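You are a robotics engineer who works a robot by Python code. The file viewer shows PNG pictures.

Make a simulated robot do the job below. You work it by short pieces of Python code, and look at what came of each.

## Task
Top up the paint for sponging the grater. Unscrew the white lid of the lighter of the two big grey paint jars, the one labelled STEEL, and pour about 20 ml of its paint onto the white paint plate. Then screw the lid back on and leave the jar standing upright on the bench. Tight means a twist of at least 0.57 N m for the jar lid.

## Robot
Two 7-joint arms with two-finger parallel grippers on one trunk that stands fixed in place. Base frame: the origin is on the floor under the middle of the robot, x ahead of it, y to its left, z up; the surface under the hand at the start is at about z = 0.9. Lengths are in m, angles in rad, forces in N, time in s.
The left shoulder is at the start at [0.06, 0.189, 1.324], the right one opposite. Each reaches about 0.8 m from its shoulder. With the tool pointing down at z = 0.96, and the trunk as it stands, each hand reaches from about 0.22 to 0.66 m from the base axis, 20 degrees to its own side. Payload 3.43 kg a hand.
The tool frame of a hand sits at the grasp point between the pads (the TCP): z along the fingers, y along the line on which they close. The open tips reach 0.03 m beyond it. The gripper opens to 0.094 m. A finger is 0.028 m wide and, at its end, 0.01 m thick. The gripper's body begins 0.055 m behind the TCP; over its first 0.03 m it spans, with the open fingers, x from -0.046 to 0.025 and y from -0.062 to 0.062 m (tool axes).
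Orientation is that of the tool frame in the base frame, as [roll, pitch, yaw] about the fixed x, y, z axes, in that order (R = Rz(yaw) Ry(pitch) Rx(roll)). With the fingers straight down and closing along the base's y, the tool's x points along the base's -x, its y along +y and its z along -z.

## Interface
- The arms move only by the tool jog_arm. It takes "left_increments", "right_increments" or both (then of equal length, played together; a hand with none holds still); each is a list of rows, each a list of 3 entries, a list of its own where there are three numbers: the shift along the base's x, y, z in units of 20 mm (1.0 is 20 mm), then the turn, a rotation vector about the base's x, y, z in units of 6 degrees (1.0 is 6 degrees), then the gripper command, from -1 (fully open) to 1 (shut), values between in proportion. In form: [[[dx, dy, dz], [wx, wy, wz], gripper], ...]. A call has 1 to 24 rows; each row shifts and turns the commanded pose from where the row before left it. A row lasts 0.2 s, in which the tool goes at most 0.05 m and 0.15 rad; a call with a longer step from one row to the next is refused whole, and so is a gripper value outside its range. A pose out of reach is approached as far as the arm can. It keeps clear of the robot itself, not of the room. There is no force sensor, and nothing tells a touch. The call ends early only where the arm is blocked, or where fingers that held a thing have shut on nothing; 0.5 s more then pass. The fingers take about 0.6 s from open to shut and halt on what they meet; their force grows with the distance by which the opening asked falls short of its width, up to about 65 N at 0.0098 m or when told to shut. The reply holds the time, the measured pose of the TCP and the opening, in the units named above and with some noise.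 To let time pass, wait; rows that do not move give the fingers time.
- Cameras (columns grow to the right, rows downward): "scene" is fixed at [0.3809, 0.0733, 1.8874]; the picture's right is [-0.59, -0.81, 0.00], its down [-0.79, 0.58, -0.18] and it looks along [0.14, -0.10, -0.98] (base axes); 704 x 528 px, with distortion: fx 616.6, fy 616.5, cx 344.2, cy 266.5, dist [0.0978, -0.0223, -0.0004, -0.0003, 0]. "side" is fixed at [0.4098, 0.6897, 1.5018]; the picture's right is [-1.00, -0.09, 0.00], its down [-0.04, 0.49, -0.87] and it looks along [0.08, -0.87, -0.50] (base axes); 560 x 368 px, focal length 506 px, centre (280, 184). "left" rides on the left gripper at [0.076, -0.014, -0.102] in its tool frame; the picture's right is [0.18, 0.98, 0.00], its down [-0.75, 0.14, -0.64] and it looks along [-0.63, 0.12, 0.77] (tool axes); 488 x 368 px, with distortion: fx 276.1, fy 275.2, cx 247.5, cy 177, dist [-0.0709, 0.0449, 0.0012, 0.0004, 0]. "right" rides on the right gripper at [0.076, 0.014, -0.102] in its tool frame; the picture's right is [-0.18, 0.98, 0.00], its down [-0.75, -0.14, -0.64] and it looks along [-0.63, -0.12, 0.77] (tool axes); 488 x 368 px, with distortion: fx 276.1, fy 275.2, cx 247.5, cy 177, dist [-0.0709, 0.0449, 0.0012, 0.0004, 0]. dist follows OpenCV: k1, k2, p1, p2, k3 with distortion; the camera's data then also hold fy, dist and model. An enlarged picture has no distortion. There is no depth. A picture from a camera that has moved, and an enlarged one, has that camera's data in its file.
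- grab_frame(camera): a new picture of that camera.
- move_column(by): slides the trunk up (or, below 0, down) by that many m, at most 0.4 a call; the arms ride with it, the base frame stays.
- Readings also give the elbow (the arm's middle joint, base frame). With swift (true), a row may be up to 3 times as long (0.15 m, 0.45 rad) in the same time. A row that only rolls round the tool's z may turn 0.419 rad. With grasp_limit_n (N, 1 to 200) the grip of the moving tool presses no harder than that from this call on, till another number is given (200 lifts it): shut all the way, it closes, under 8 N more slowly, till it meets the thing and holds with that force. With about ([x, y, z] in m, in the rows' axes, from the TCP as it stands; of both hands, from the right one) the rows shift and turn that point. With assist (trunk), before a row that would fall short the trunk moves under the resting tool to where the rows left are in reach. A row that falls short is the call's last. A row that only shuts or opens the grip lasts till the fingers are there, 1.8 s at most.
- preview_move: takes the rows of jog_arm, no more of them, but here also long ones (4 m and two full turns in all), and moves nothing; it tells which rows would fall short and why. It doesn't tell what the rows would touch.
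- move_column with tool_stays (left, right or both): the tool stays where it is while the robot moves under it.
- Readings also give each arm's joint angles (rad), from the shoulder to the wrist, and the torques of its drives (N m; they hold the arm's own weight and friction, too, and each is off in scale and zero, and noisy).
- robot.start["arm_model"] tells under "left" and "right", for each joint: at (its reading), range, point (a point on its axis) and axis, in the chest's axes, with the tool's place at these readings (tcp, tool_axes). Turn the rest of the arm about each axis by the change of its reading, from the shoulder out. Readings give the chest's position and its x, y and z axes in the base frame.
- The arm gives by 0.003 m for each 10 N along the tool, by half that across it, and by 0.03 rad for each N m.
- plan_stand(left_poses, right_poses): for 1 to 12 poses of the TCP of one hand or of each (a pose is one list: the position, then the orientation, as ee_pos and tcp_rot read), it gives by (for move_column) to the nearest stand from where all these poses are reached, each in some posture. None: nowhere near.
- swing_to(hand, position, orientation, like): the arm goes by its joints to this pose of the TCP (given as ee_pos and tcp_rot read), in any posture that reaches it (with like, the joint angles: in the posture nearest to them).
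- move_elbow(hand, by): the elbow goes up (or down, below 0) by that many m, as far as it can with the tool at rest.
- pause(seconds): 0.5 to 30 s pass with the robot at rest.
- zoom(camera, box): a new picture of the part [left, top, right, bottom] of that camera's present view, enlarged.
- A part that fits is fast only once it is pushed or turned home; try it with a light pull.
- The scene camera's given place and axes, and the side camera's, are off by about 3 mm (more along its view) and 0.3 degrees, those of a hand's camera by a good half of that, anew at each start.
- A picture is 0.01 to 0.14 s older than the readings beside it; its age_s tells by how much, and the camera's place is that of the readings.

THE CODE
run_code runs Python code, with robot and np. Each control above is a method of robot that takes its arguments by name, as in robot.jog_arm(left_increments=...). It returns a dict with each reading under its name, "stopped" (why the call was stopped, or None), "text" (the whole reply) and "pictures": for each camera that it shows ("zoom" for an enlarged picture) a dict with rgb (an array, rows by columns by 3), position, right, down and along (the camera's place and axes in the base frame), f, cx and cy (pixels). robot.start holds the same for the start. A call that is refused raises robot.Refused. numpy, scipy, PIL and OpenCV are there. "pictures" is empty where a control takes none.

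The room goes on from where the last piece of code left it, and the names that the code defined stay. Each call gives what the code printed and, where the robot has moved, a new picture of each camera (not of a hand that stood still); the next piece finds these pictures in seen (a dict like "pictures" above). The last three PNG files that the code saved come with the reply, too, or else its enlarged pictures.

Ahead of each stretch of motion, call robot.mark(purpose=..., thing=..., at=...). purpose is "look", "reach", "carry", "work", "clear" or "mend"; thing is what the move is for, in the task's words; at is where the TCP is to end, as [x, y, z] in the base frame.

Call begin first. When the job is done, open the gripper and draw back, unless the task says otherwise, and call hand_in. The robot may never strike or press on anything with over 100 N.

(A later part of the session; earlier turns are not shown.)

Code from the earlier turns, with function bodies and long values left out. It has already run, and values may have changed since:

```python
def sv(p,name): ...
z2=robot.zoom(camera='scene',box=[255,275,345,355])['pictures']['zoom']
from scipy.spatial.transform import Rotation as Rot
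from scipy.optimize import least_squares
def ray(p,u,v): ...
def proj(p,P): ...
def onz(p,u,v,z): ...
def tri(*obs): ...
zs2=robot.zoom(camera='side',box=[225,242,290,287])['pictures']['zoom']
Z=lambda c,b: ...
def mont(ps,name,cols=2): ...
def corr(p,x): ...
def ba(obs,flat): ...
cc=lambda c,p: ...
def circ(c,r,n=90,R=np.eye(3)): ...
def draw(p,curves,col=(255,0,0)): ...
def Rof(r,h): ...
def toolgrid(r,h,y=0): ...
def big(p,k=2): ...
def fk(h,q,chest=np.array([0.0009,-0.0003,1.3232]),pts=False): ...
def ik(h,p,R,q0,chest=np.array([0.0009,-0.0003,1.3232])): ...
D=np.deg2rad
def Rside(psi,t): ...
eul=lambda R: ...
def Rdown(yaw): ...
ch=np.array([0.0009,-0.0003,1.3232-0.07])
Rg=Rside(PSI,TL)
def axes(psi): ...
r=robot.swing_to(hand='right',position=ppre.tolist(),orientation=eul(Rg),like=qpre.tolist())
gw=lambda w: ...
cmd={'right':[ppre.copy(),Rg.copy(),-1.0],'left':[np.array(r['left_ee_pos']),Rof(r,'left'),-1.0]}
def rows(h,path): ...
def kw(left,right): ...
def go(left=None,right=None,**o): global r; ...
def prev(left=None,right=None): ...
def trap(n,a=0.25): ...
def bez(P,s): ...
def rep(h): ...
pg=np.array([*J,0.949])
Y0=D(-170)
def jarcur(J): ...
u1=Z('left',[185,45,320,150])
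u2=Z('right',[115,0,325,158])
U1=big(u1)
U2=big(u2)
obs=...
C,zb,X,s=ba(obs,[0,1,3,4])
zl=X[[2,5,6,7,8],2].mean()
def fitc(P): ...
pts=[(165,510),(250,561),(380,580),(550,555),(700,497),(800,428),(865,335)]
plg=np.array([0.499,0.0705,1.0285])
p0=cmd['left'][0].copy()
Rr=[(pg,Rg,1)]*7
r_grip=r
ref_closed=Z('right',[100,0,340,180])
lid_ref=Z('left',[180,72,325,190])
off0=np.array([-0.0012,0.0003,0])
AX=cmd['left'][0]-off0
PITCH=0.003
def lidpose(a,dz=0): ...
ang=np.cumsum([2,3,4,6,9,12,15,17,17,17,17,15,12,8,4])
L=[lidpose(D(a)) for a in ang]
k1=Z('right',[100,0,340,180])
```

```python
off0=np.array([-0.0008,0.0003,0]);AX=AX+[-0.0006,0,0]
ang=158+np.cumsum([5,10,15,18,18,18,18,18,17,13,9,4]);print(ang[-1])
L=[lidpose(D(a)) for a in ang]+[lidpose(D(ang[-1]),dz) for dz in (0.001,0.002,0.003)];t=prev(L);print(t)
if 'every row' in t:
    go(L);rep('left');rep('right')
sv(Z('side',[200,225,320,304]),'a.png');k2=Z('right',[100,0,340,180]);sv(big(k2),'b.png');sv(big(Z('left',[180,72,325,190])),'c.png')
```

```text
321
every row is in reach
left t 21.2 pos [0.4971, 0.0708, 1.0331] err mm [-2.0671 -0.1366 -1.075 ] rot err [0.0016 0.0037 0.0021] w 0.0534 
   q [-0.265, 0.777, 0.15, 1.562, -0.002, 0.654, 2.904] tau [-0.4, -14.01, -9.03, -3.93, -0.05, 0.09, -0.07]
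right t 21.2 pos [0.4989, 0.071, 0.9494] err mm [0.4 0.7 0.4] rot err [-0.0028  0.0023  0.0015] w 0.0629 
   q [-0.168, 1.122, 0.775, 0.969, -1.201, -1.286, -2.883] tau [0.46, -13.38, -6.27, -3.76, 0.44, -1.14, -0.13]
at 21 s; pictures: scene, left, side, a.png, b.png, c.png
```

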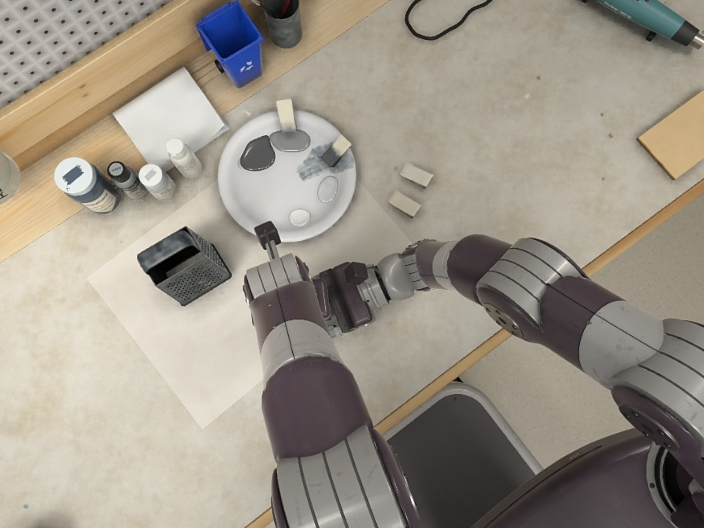

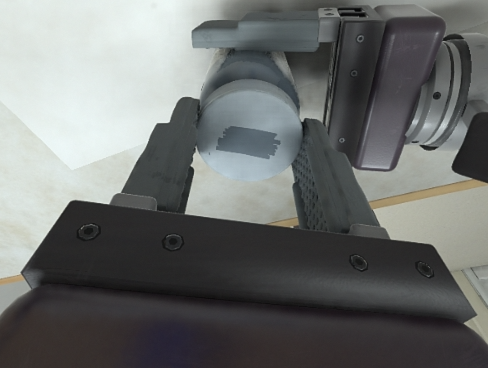

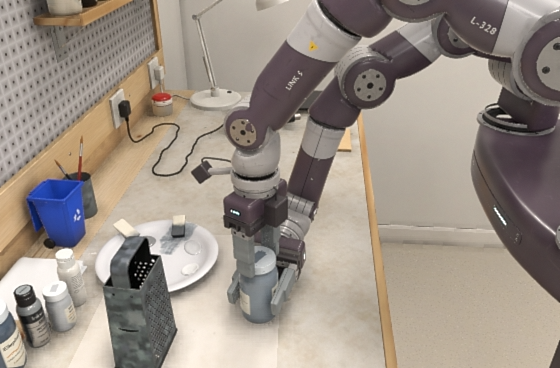

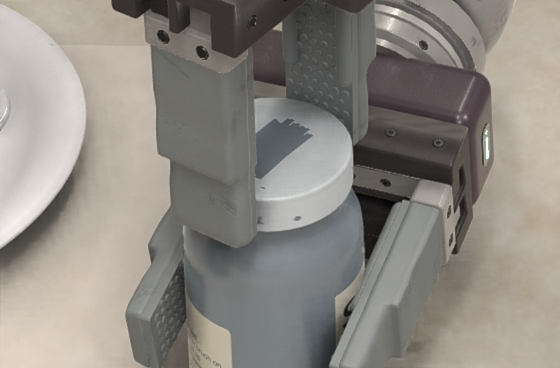

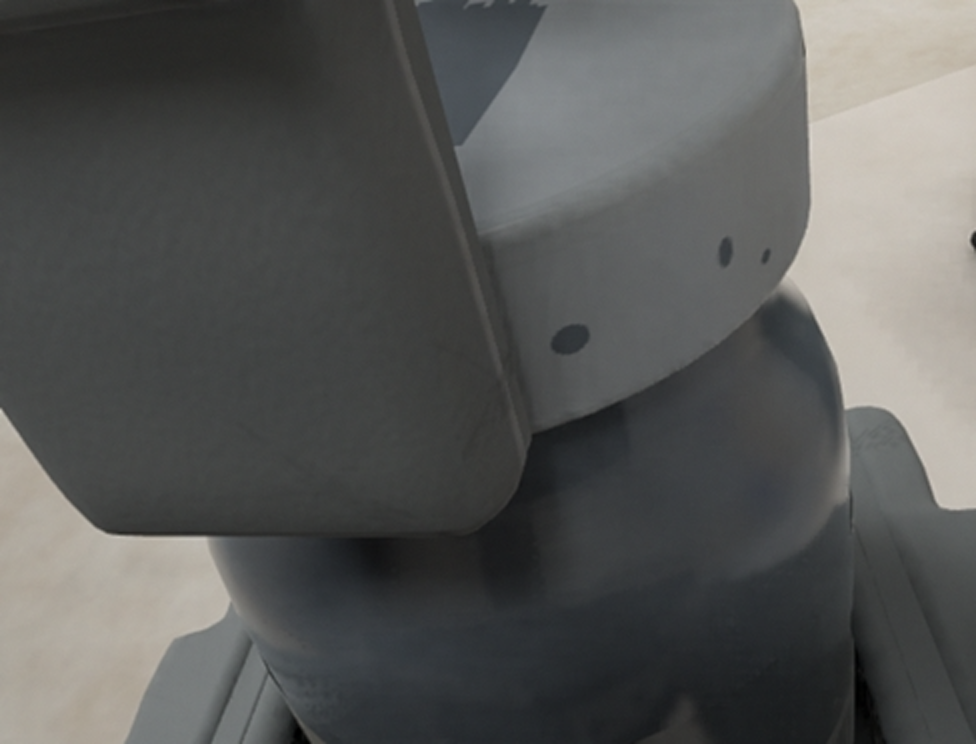

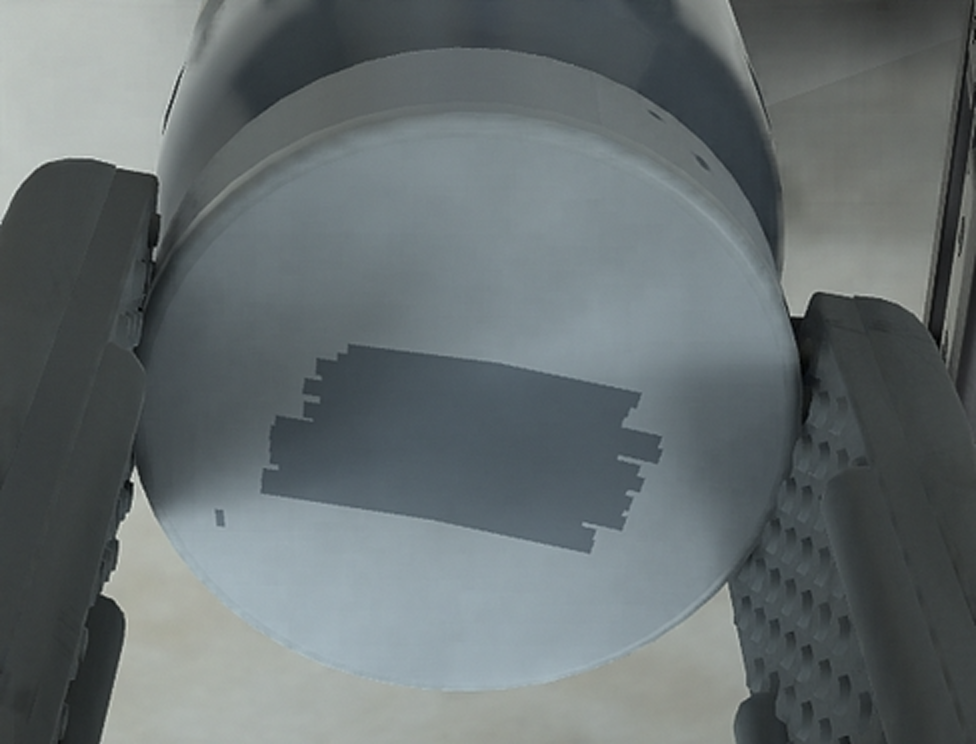

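```python
r_free=r;A_OFF=D(321);R_off=cmd['left'][1].copy();p_off=cmd['left'][0].copy()
away=axes(D(141))
robot.mark(purpose='carry',thing='white lid, off the jar',at=(p_off+0.025*away+[0,0,0.07]).tolist())
go([(p_off+[0,0,dz],R_off,1) for dz in (0.002,0.005)]);rep('left');rep('right')
if not r['stopped'] and r['left_ee_pos'][2]>1.0372 and r['left_joint torques'][1]>-16 and r['right_ee_pos'][2]<0.9502:
    p0=cmd['left'][0].copy()
    go([(bez([p0,p0+[0,0,0.03],p0+[0,0,0.055],p_off+0.025*away+[0,0,0.07]],s),R_off,1) for s in trap(9,0.4)]);rep('left');rep('right')
    o1=Z('side',[215,238,300,294]);sv(big(o1),'a.png');o2=Z('right',[100,0,340,180]);sv(big(o2),'b.png');o3=Z('left',[190,0,330,106]);sv(big(o3),'c.png')
```

```text
left t 21.9 pos [0.4968, 0.0714, 1.0402] err mm [-2.3671  0.4634  1.025 ] rot err [0.0026 0.0054 0.0001] w 0.054 
   q [-0.265, 0.768, 0.147, 1.564, -0.002, 0.665, 2.902] tau [-0.25, -13.94, -9.14, -4.17, 0.0, 0.08, -0.08]
right t 21.9 pos [0.4989, 0.0709, 0.9494] err mm [0.4 0.6 0.4] rot err [-0.0028  0.0023  0.0015] w 0.0629 
   q [-0.168, 1.124, 0.775, 0.967, -1.201, -1.286, -2.883] tau [0.35, -13.36, -6.5, -3.71, 0.5, -1.16, -0.1]
STOPPED stopped in row 4 (left hand): the held thing left the tool; the commanded pose is now the measured one
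left t 23.0 pos [0.4958, 0.0714, 1.0659] err mm [0. 0. 0.] rot err [0. 0. 0.] w 0.0412 
   q [-0.264, 0.712, 0.129, 1.581, -0.002, 0.719, 2.901] tau [-0.23, -13.48, -9.09, -4.44, 0.0, 0.07, -0.06]
right t 23.0 pos [0.4987, 0.0709, 0.9493] err mm [0.2 0.6 0.3] rot err [-0.004   0.0016 -0.0014] w 0.0629 
   q [-0.168, 1.124, 0.775, 0.967, -1.201, -1.285, -2.883] tau [0.39, -14.03, -6.33, -3.43, 0.46, -1.13, -0.11]
at 24 s; pictures: scene, left, side, a.png, b.png, c.png
```

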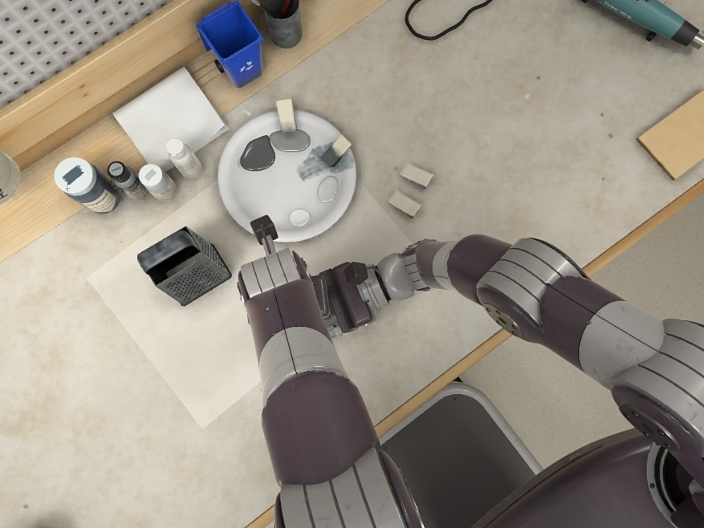

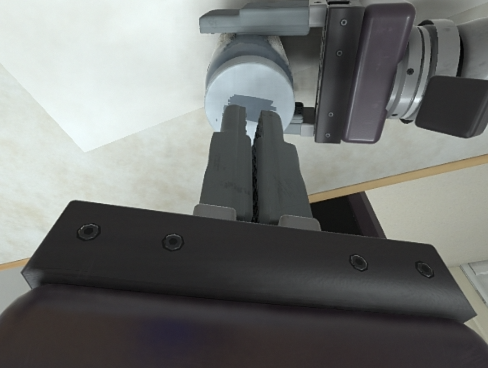

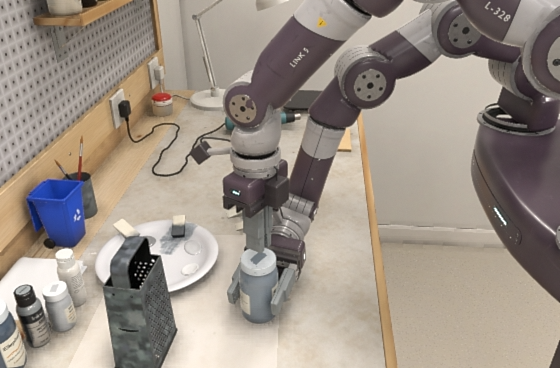

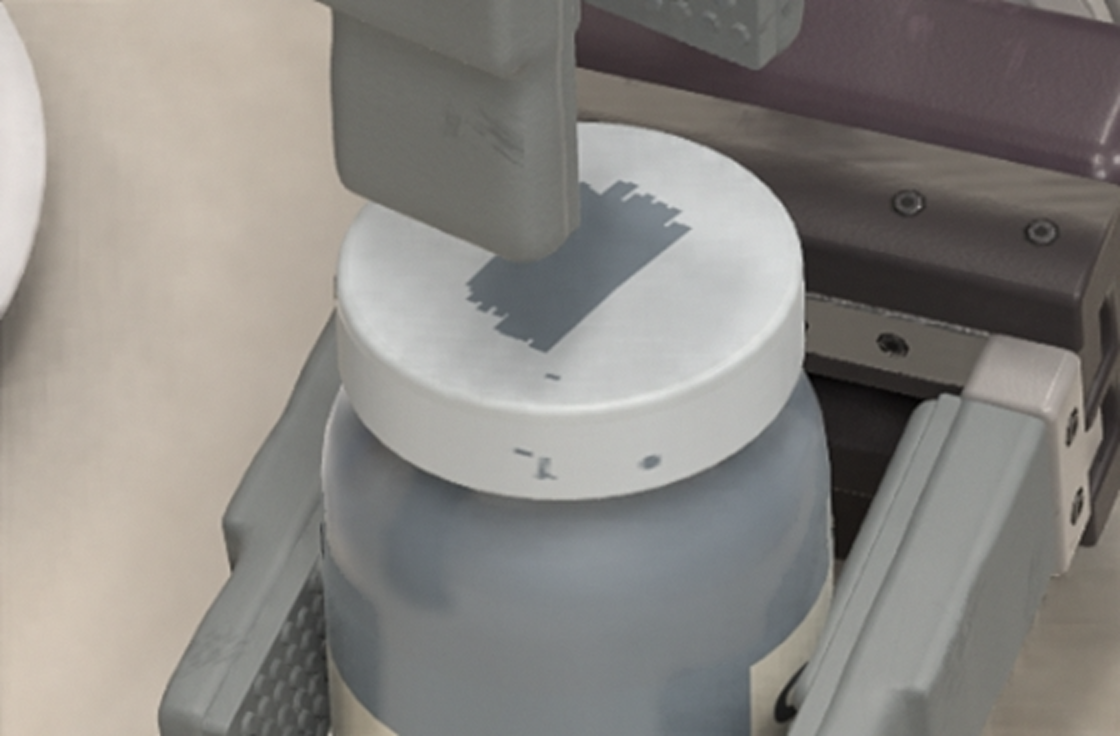

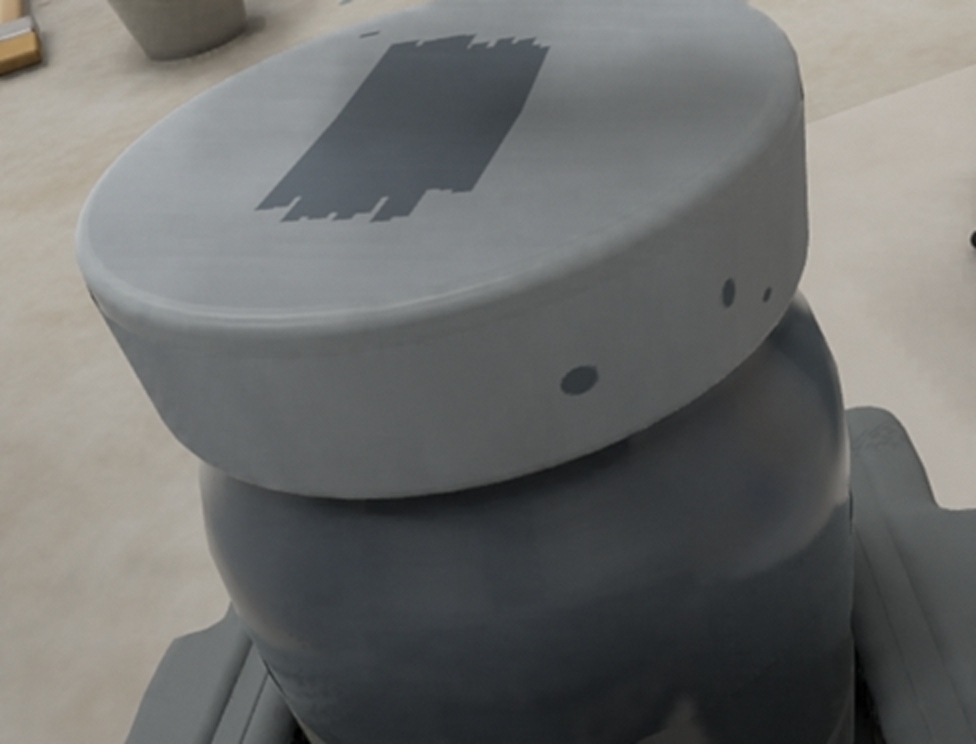

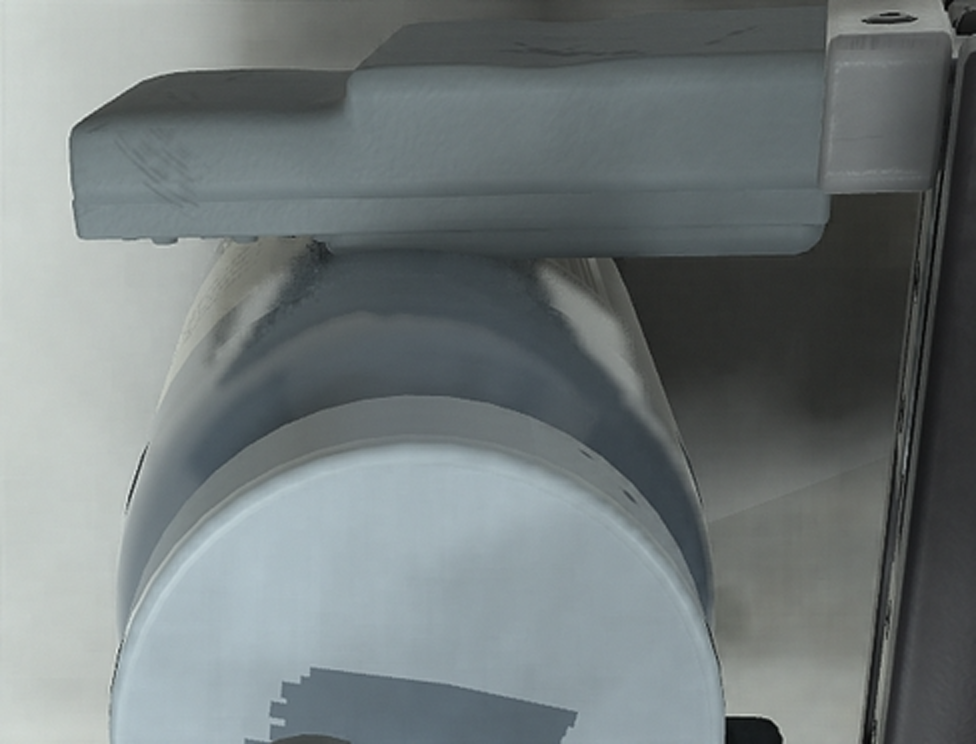

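```python
print(r['text'])
for n_,rr in (('start',robot.start),('grip',r_grip),('free',r_free),('now',r)):
    p,R=fk('left',rr['left_joint angles'],np.zeros(3));A=np.array(rr['chest axes']).T
    print(n_,rr['chest position'],(np.array(rr['left_ee_pos'])-(A@p+rr['chest position']))*1000)
for q,e in (([-0.264,0.775,0.016,1.642,0.005,0.71,-2.707],[0.4982,0.0697,1.0644]),([-0.264,0.84,0.049,1.62,0.007,0.635,-2.707],[0.4972,0.0711,1.0274]),([-0.264,0.817,0.099,1.578,0.002,0.651,0.058],[0.501,0.07,1.0294]),([-0.265,0.777,0.15,1.562,-0.002,0.654,2.904],[0.4971,0.0708,1.0331]),([-0.265,0.768,0.147,1.564,-0.002,0.665,2.902],[0.4968,0.0714,1.0402]),(r['left_joint angles'],r['left_ee_pos'])):
    print((np.array(e)-fk('left',q,ch)[0])*1000)
g=robot.grab_frame(camera='right');print(g['text']);sv(big(g['pictures']['right']),'a.png')
sv(big(Z('left',[180,40,325,150])),'b.png')
```

```text
t: 23.0
left_ee_pos: [0.4958, 0.0714, 1.0659]
left_tcp_rot: [-3.142, 0.002, -0.504]
left_gripper_width: 0.0412
left_joint angles: [-0.264, 0.712, 0.129, 1.581, -0.002, 0.719, 2.901]
left_joint torques: [-0.23, -13.48, -9.09, -4.44, 0.0, 0.07, -0.06]
left_elbow: [0.2993, 0.1229, 1.4508]
right_ee_pos: [0.4987, 0.0709, 0.9493]
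right_tcp_rot: [-3.139, -1.392, 1.305]
right_gripper_width: 0.0629
right_joint angles: [-0.168, 1.124, 0.775, 0.967, -1.201, -1.285, -2.883]
right_joint torques: [0.39, -14.03, -6.33, -3.43, 0.46, -1.13, -0.11]
right_elbow: [0.3398, -0.1437, 1.2369]
left joints allow a turn about the tool's z of: [5.934, 0.0]
trunk travel left (down, up): [-0.825, 0.165]
chest position: [0.0017, 0.0001, 1.2533]
chest axes: [[1.0, 0.0, -0.002], [0.0, 1.0, 0.0], [0.002, 0.0, 1.0]]
stopped in row 4 (left hand): the held thing left the tool; the commanded pose is now the measured one
start [0.0009, -0.0003, 1.3232] [1.9442 0.2231 0.0977]
grip [0.0021, 0.0, 1.2533] [ 1.6551  0.1358 -2.1543]
free [0.002, 0.0001, 1.2533] [ 1.7662 -0.4108 -1.778 ]
now [0.0017, 0.0001, 1.2533] [ 1.4817 -0.5199 -1.8365]
[ 3.8148 -0.7278 -2.1915]
[ 2.5311  0.9301 -3.0564]
[ 4.1028 -0.1543 -2.6418]
[ 2.3665 -0.0108 -2.8138]
[ 2.1855  0.5543 -0.4072]
[ 1.9126 -0.1199 -2.7225]
taken
at 24 s; pictures: a.png, b.png
```

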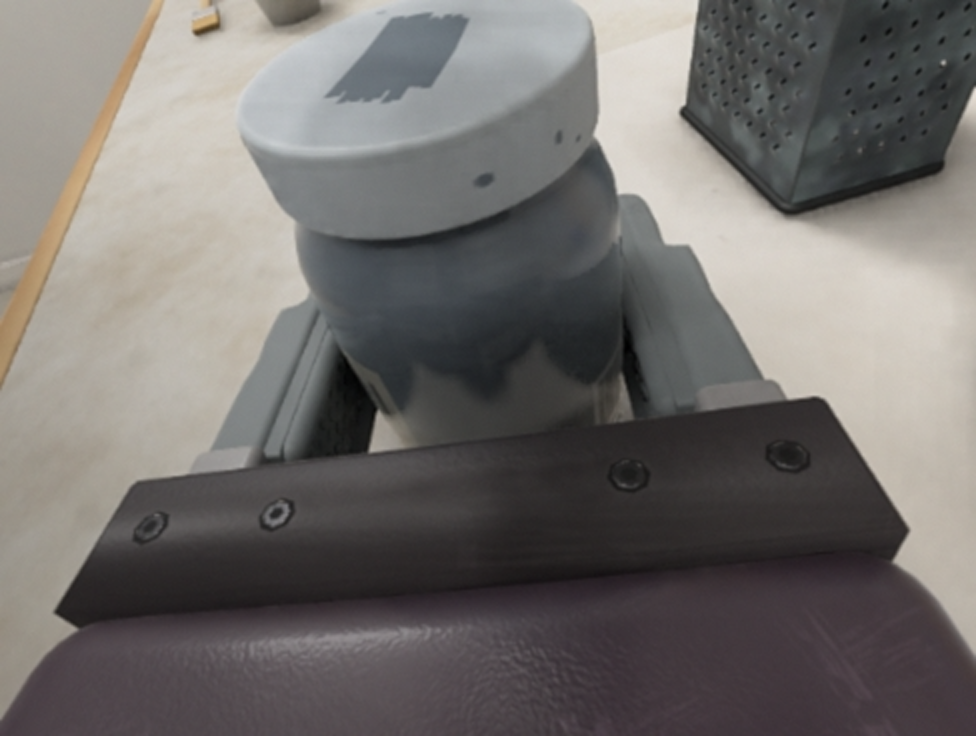

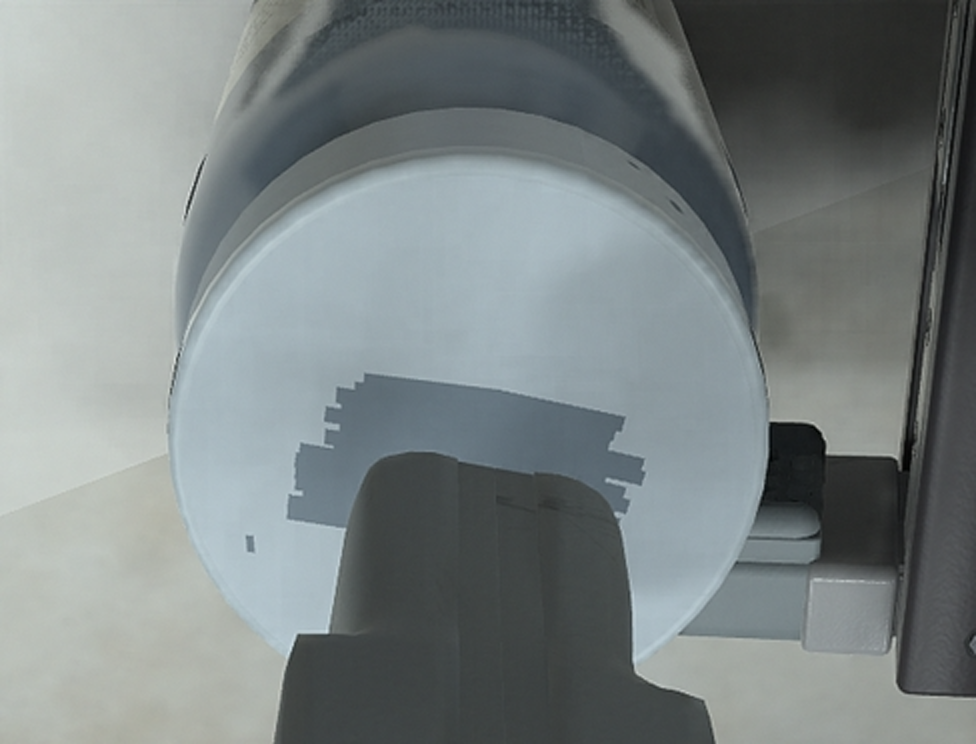

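```python
def sync(h): cmd[h][0]=np.array(r[h+'_ee_pos']);cmd[h][1]=Rof(r,h)
JA=np.array([0.4985,0.0705])
pl2=np.array([*JA,1.027]);Y1=D(151);Y2=D(21)
robot.mark(purpose='mend',thing='white lid that slipped back onto the jar',at=pl2.tolist())
p0=cmd['left'][0].copy();n=20
sy=np.r_[trap(18,0.12),1,1];sp=np.r_[np.zeros(6),trap(14,0.35)]
L=[(p0+(pl2-p0)*b,Rdown(Y1+(Y2-Y1)*a),gw(0.076)) for a,b in zip(sy,sp)]
print(prev(L));go(L);rep('left')
v=Z('left',[180,72,325,190]);sv(big(v),'a.png');sv(Z('side',[200,225,320,304]),'b.png')
```

```text
every row is in reach
left t 28.4 pos [0.4974, 0.0722, 1.0271] err mm [-1.1  1.7  0.1] rot err [-0.0041  0.0006  0.0001] w 0.0766 
   q [-0.262, 0.771, 0.194, 1.531, 0.007, 0.642, 0.623] tau [-0.58, -14.79, -8.9, -3.65, -0.03, 0.0, -0.01]
at 28 s; pictures: scene, left, side, a.png, b.png
```

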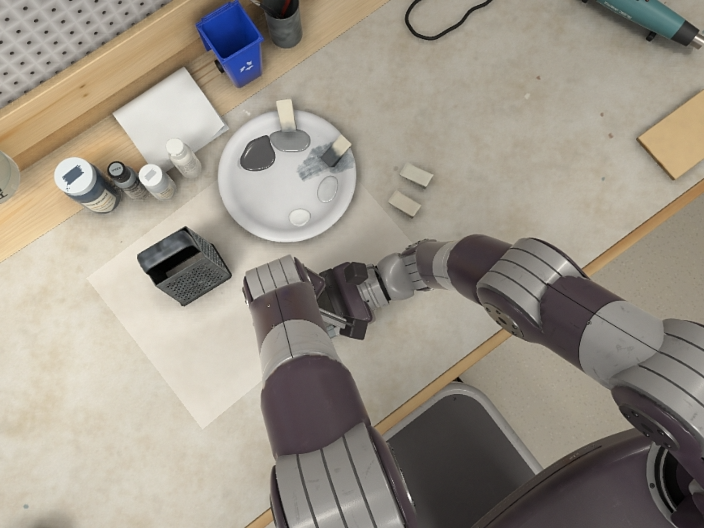

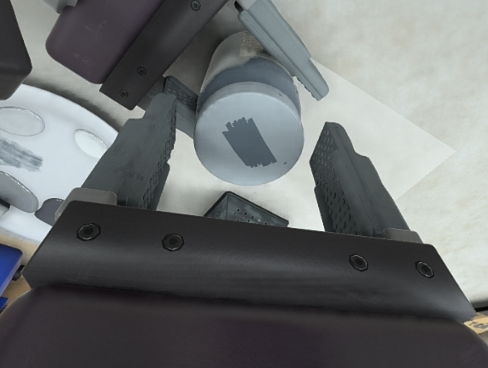

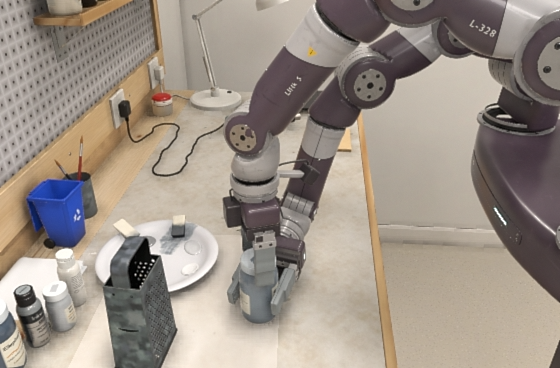

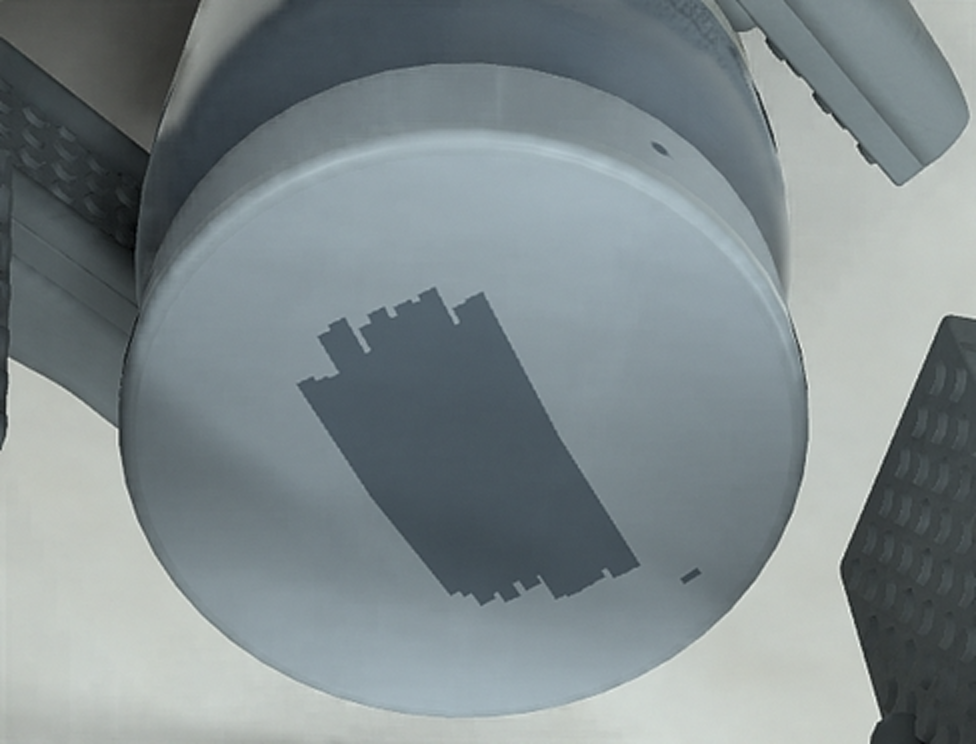

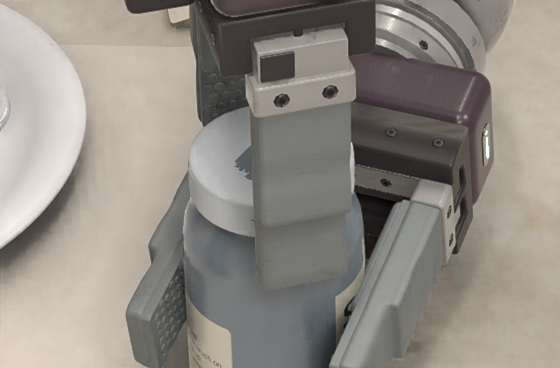

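```python
V=cc('left',big(v))
pts=[(119,430),(808,420),(465,717),(465,127),(200,605),(730,610)]
c_,r_=fitc(np.array([onz(V,u,w_,1.0115) for u,w_ in pts]));print(c_,r_)
dxy=np.clip(c_-np.array(r['left_ee_pos'][:2]),-0.002,0.002);print(dxy)
pl2=cmd['left'][0]+[*dxy,0]
go([(pl2,Rdown(Y2),1),(pl2,Rdown(Y2),1),(pl2,Rdown(Y2),1),(pl2,Rdown(Y2),1)],grasp_limit_n=45);rep('left');rep('right')
r_grip2=r;lid_ref=Z('left',[180,72,325,190])
if 0.05<r['left_gripper_width']<0.056:
    L=[(pl2+[0,0,0.001*s+0.004*s**3],Rdown(Y2+(Y1-Y2)*s),1) for s in trap(11,0.3)]
    go(L);rep('left');rep('right');print(r['chest position'])
mont([lid_ref,Z('left',[180,72,325,190])],'a.png');sv(big(Z('right',[100,0,340,180])),'b.png')
```

```text
[0.4985 0.0716] 0.028051020696840904
[ 0.0011 -0.0006]
left t 29.7 pos [0.5005, 0.0708, 1.0277] err mm [0.887  0.9049 0.7   ] rot err [-0.0022  0.0013 -0.0019] w 0.0534 
   q [-0.262, 0.777, 0.192, 1.522, 0.003, 0.649, 0.625] tau [-0.82, -13.28, -8.53, -3.65, 0.21, 0.17, -0.05]
right t 29.7 pos [0.4975, 0.0707, 0.9497] err mm [-1.   0.4  0.7] rot err [-0.0017  0.0022  0.0014] w 0.0629 
   q [-0.168, 1.124, 0.775, 0.967, -1.201, -1.288, -2.883] tau [0.01, -14.32, -6.31, -3.59, 0.37, -1.14, -0.15]
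left t 32.3 pos [0.4986, 0.0722, 1.033] err mm [-1.013   2.3049  1.    ] rot err [ 0.0142 -0.0045 -0.0119] w 0.0551 
   q [-0.269, 0.747, 0.222, 1.515, -0.026, 0.656, 2.911] tau [-2.41, -14.44, -9.56, -5.23, 0.99, -1.08, 0.17]
right t 32.3 pos [0.4999, 0.0681, 0.9493] err mm [ 1.4 -2.2  0.3] rot err [-0.0096  0.0176  0.0103] w 0.0603 
   q [-0.159, 1.126, 0.766, 0.967, -1.223, -1.279, -2.859] tau [-2.61, -14.8, -6.67, -3.79, -0.32, -2.08, -0.38]
[0.002, 0.0, 1.2533]
at 32 s; pictures: scene, right, left, side, a.png, b.png
```

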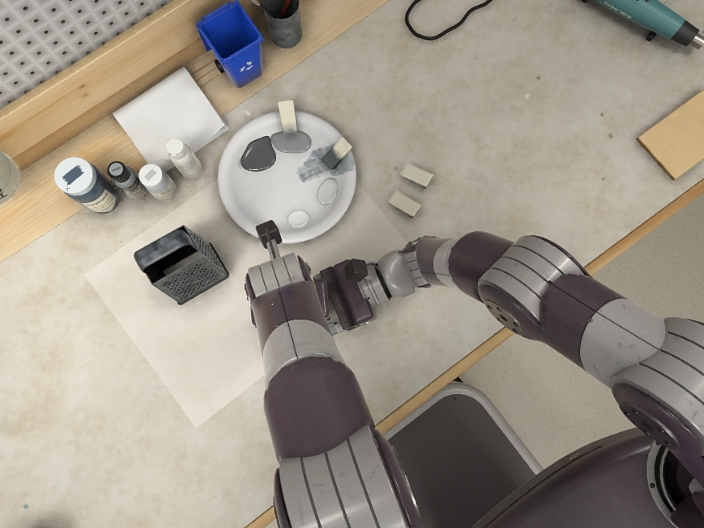

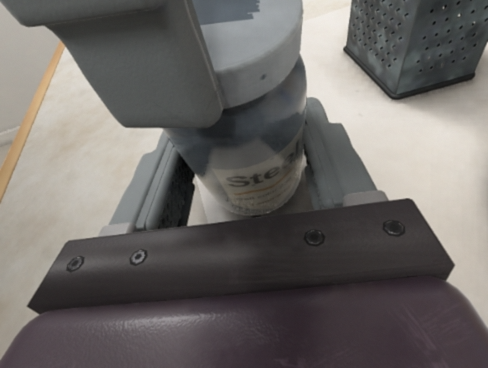

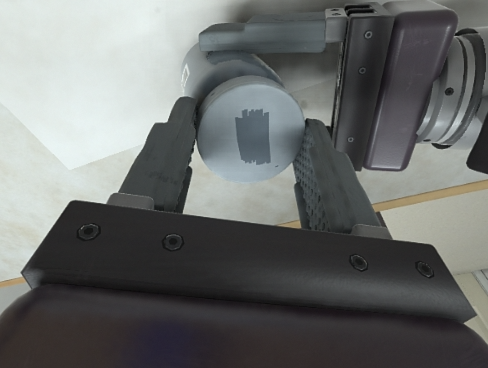

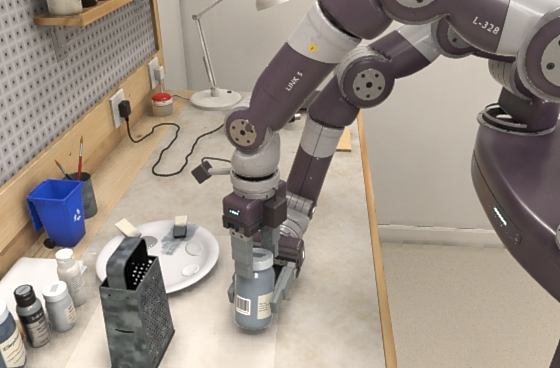

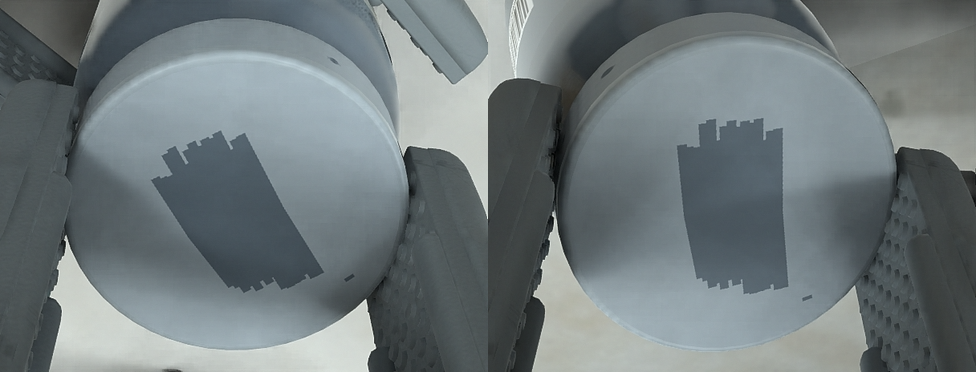

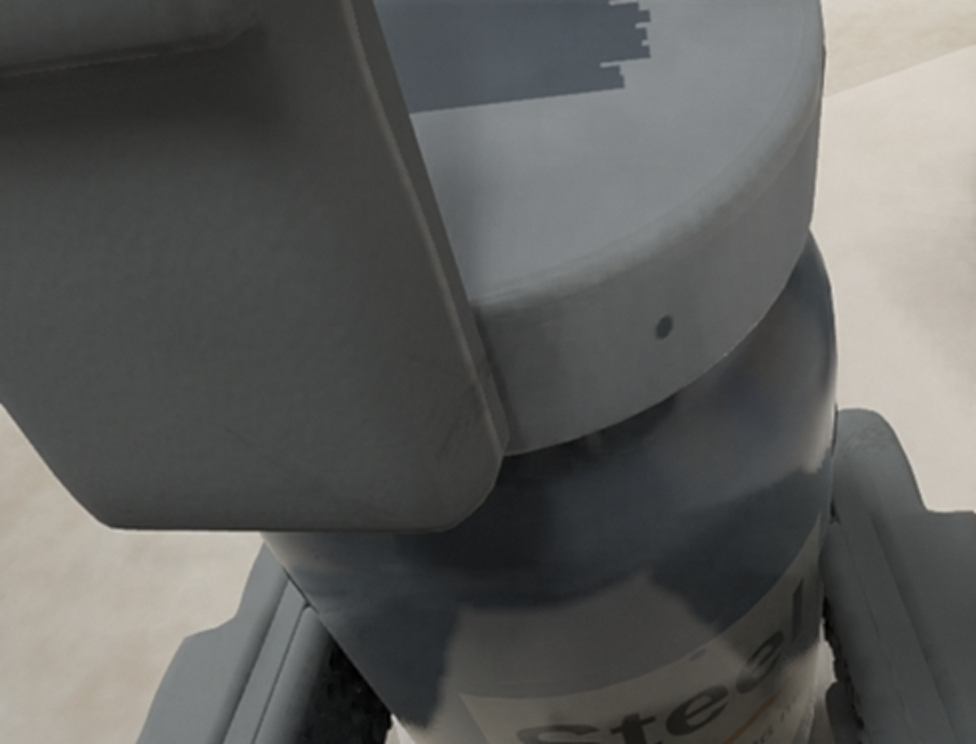

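```python
print(r['text'])
m1=Z('side',[190,240,330,340]);m2=Z('left',[150,10,360,190]);m3=robot.grab_frame(camera='right')['pictures']['right']
sv(draw(big(cc('side',m1)),jarcur(JA)),'a.png');sv(draw(big(cc('left',m2)),jarcur(JA)),'b.png');sv(draw(big(cc('right',m3)),jarcur(JA)),'c.png')
```

```text
t: 32.3
left_ee_pos: [0.4986, 0.0722, 1.033]
left_tcp_rot: [-3.127, 0.003, -0.518]
left_gripper_width: 0.0551
left_joint angles: [-0.269, 0.747, 0.222, 1.515, -0.026, 0.656, 2.911]
left_joint torques: [-2.41, -14.44, -9.56, -5.23, 0.99, -1.08, 0.17]
left_elbow: [0.3133, 0.1185, 1.4331]
right_ee_pos: [0.4999, 0.0681, 0.9493]
right_tcp_rot: [-3.064, -1.382, 1.243]
right_gripper_width: 0.0603
right_joint angles: [-0.159, 1.126, 0.766, 0.967, -1.223, -1.279, -2.859]
right_joint torques: [-2.61, -14.8, -6.67, -3.79, -0.32, -2.08, -0.38]
right_elbow: [0.3394, -0.1484, 1.2411]
left joints allow a turn about the tool's z of: [5.934, 0.0]
trunk travel left (down, up): [-0.825, 0.165]
chest position: [0.002, 0.0, 1.2533]
chest axes: [[1.0, 0.0, -0.0023], [0.0, 1.0, 0.0001], [0.0023, -0.0001, 1.0]]
at 32 s; pictures: a.png, b.png, c.png
```

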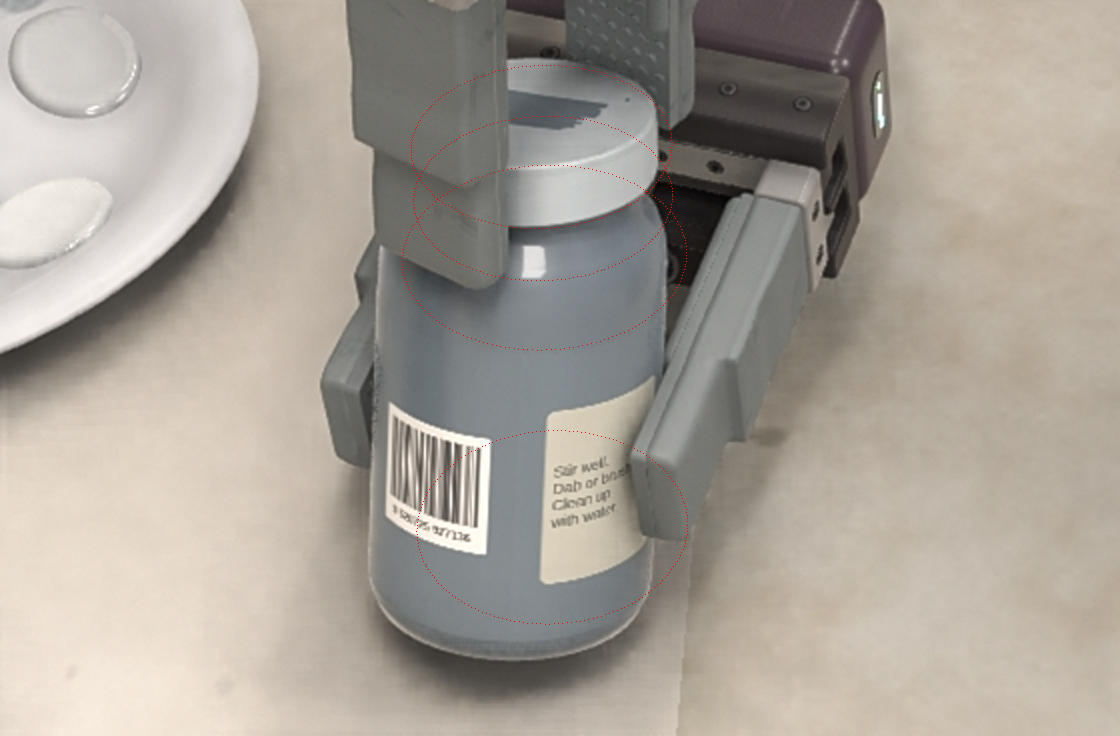

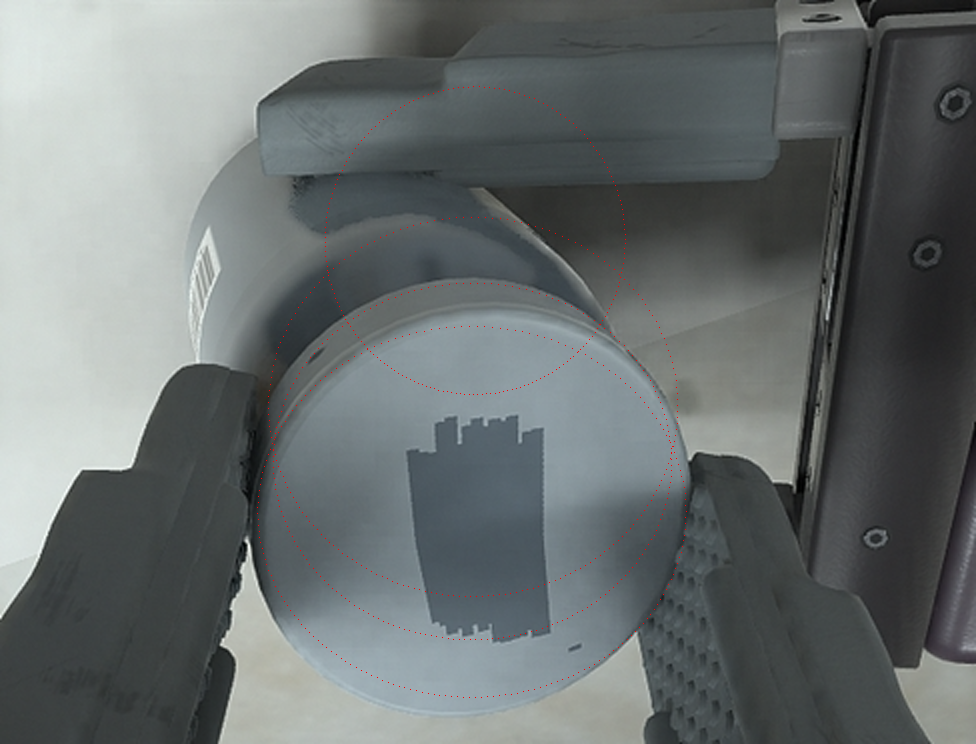

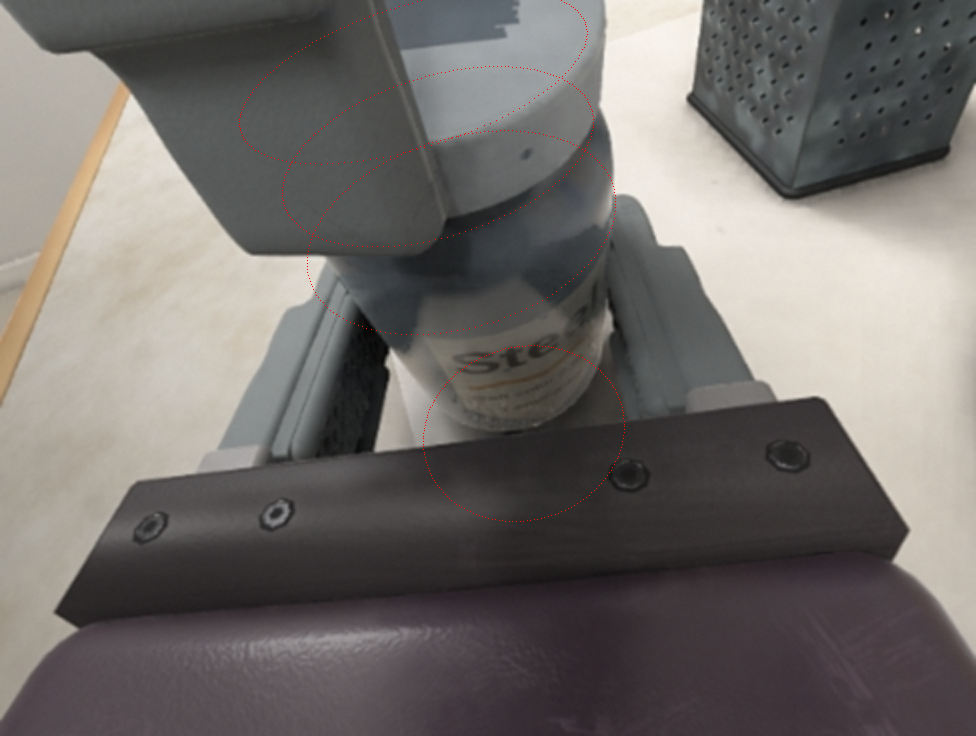

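```python
M1=cc('side',big(m1));M2=cc('left',big(m2));M3=cc('right',big(m3))
LP={k:X[i]-np.array([0.4995,0.0696,zl]) for k,i in dict(s=2,a=5,b=6,c=7,d=8).items()}
def lidfit(ob,x0):
    def res(v):
        R=Rot.from_rotvec([v[3],v[4],0]).as_matrix()@Rot.from_euler('z',v[5]).as_matrix()
        return np.concatenate([proj(p,v[:3]+R@LP[k])[0]-[u,w_] for p,k,u,w_ in ob])
    s=least_squares(res,x0,x_scale=[.001]*3+[.02]*3);return s.x,np.abs(s.fun).max()
v,e=lidfit([(M2,'s',574,648),(M2,'a',550,634),(M2,'b',542,428),(M2,'c',406,450),(M2,'d',431,623),(M1,'s',627,100),(M1,'a',607,103)],[0.499,0.07,1.017,0,0,1.0])
print(v[:3],np.rad2deg(v[3:]),e)
Rj=Rot.from_rotvec([v[3],v[4],0]).as_matrix();a_=Rj[:,2];print(a_)
def jarcur3(top,Rj,gap):
    a=Rj[:,2];return [circ(top-a*0.0015,0.0277,200,Rj),circ(top-a*0.014,0.0277,200,Rj),circ(top-a*(0.032+gap),0.031,200,Rj),circ(top-a*(0.107+gap),0.0305,200,Rj)]
cu=jarcur3(v[:3],Rj,0.0023);print(v[:3]-a_*0.1133,cu[-1][:,2].min())
sv(draw(M1,cu),'a.png');sv(draw(M2,cu),'b.png');sv(draw(M3,cu),'c.png')
```

```text
[0.502  0.0681 1.0174] [12.8149  0.1888 66.7796] 1.230027143317102
[ 0.0033 -0.2218  0.9751]
[0.5016 0.0932 0.907 ] 0.9040994502232963
at 32 s; pictures: a.png, b.png, c.png
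```

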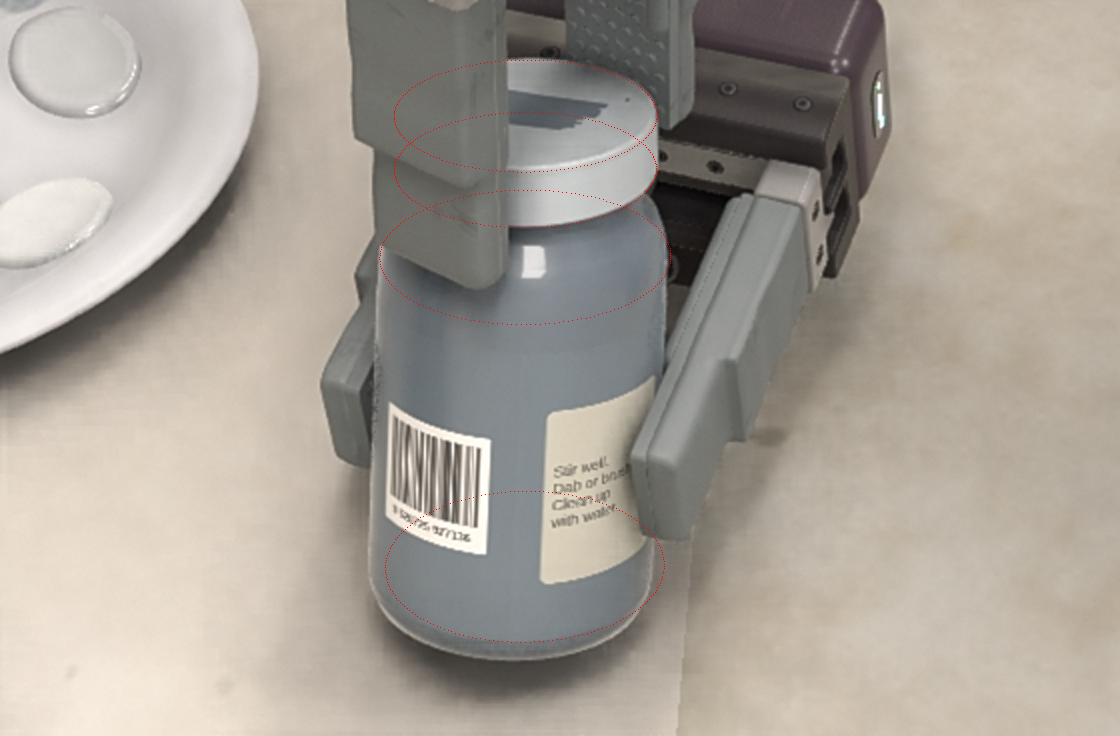

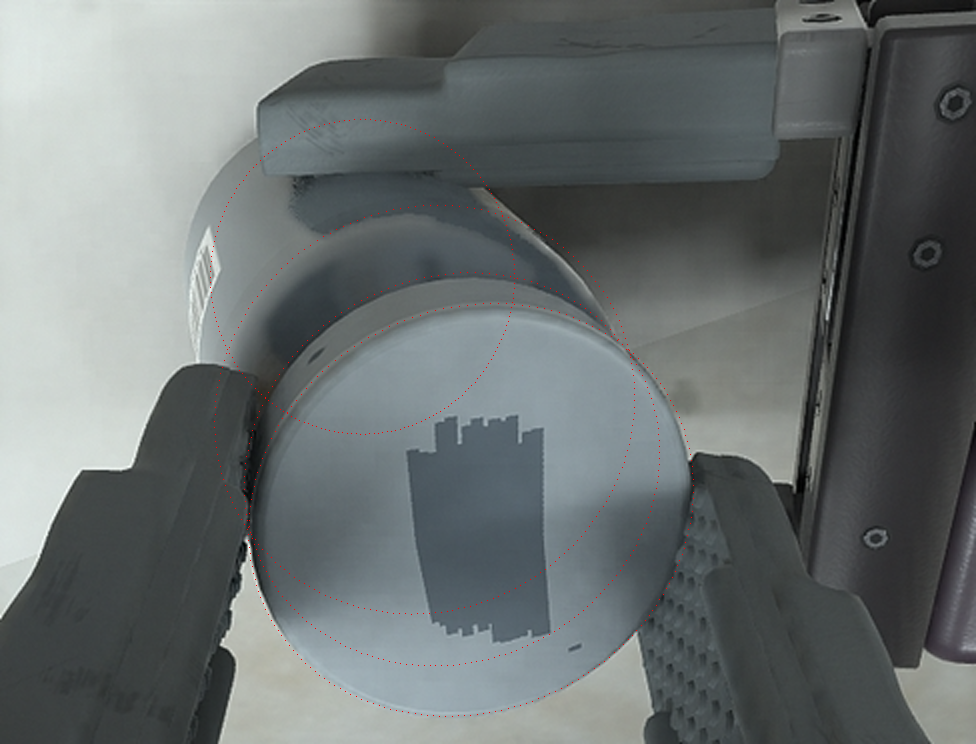

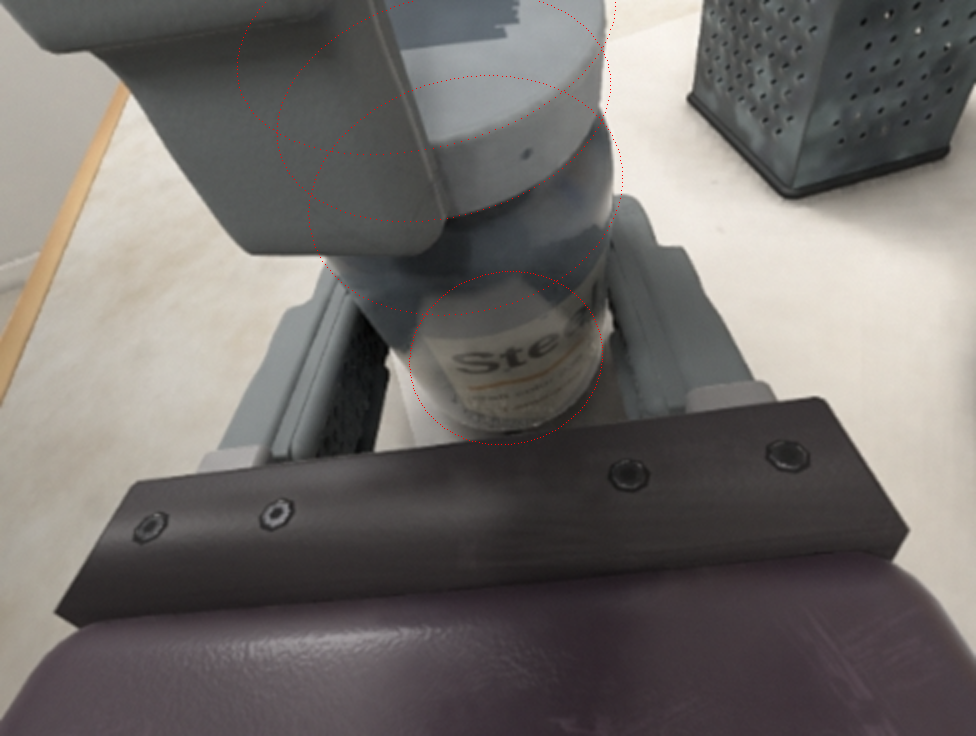

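```python
Y3=D(75);pl3=np.array([0.4996,0.070,1.085])
robot.mark(purpose='mend',thing='STEEL jar that leans: let go of its lid',at=pl3.tolist())
p0=cmd['left'][0].copy()
L=[(p0,Rdown(Y1),gw(0.078))]+[(p0+(pl3-p0)*s,Rdown(Y1+(Y3-Y1)*a),gw(0.078)) for s,a in zip(trap(13,0.35),trap(13,0.25))]
go(L);rep('left');rep('right')
m1=Z('side',[190,240,330,340]);m2=Z('left',[165,0,325,130]);m3=Z('right',[60,0,380,240])
M1=cc('side',big(m1));M2=cc('left',big(m2));M3=cc('right',big(m3))
sv(M1,'a.png');sv(M2,'b.png');sv(M3,'c.png')
```

```text
left t 35.6 pos [0.5007, 0.0698, 1.0845] err mm [ 1.1 -0.2 -0.5] rot err [-0.0015  0.0021 -0.0044] w 0.0779 
   q [-0.264, 0.654, 0.19, 1.517, 0.0, 0.78, 1.571] tau [-0.5, -13.92, -9.3, -4.62, 0.01, 0.1, -0.03]
right t 35.6 pos [0.499, 0.0716, 0.95] err mm [0.5 1.3 1. ] rot err [-0.004   0.0014 -0.0004] w 0.0602 
   q [-0.168, 1.122, 0.777, 0.967, -1.201, -1.283, -2.883] tau [0.28, -14.52, -6.78, -4.15, 0.61, -1.55, -0.1]
at 36 s; pictures: scene, right, left, side, a.png, b.png, c.png
```

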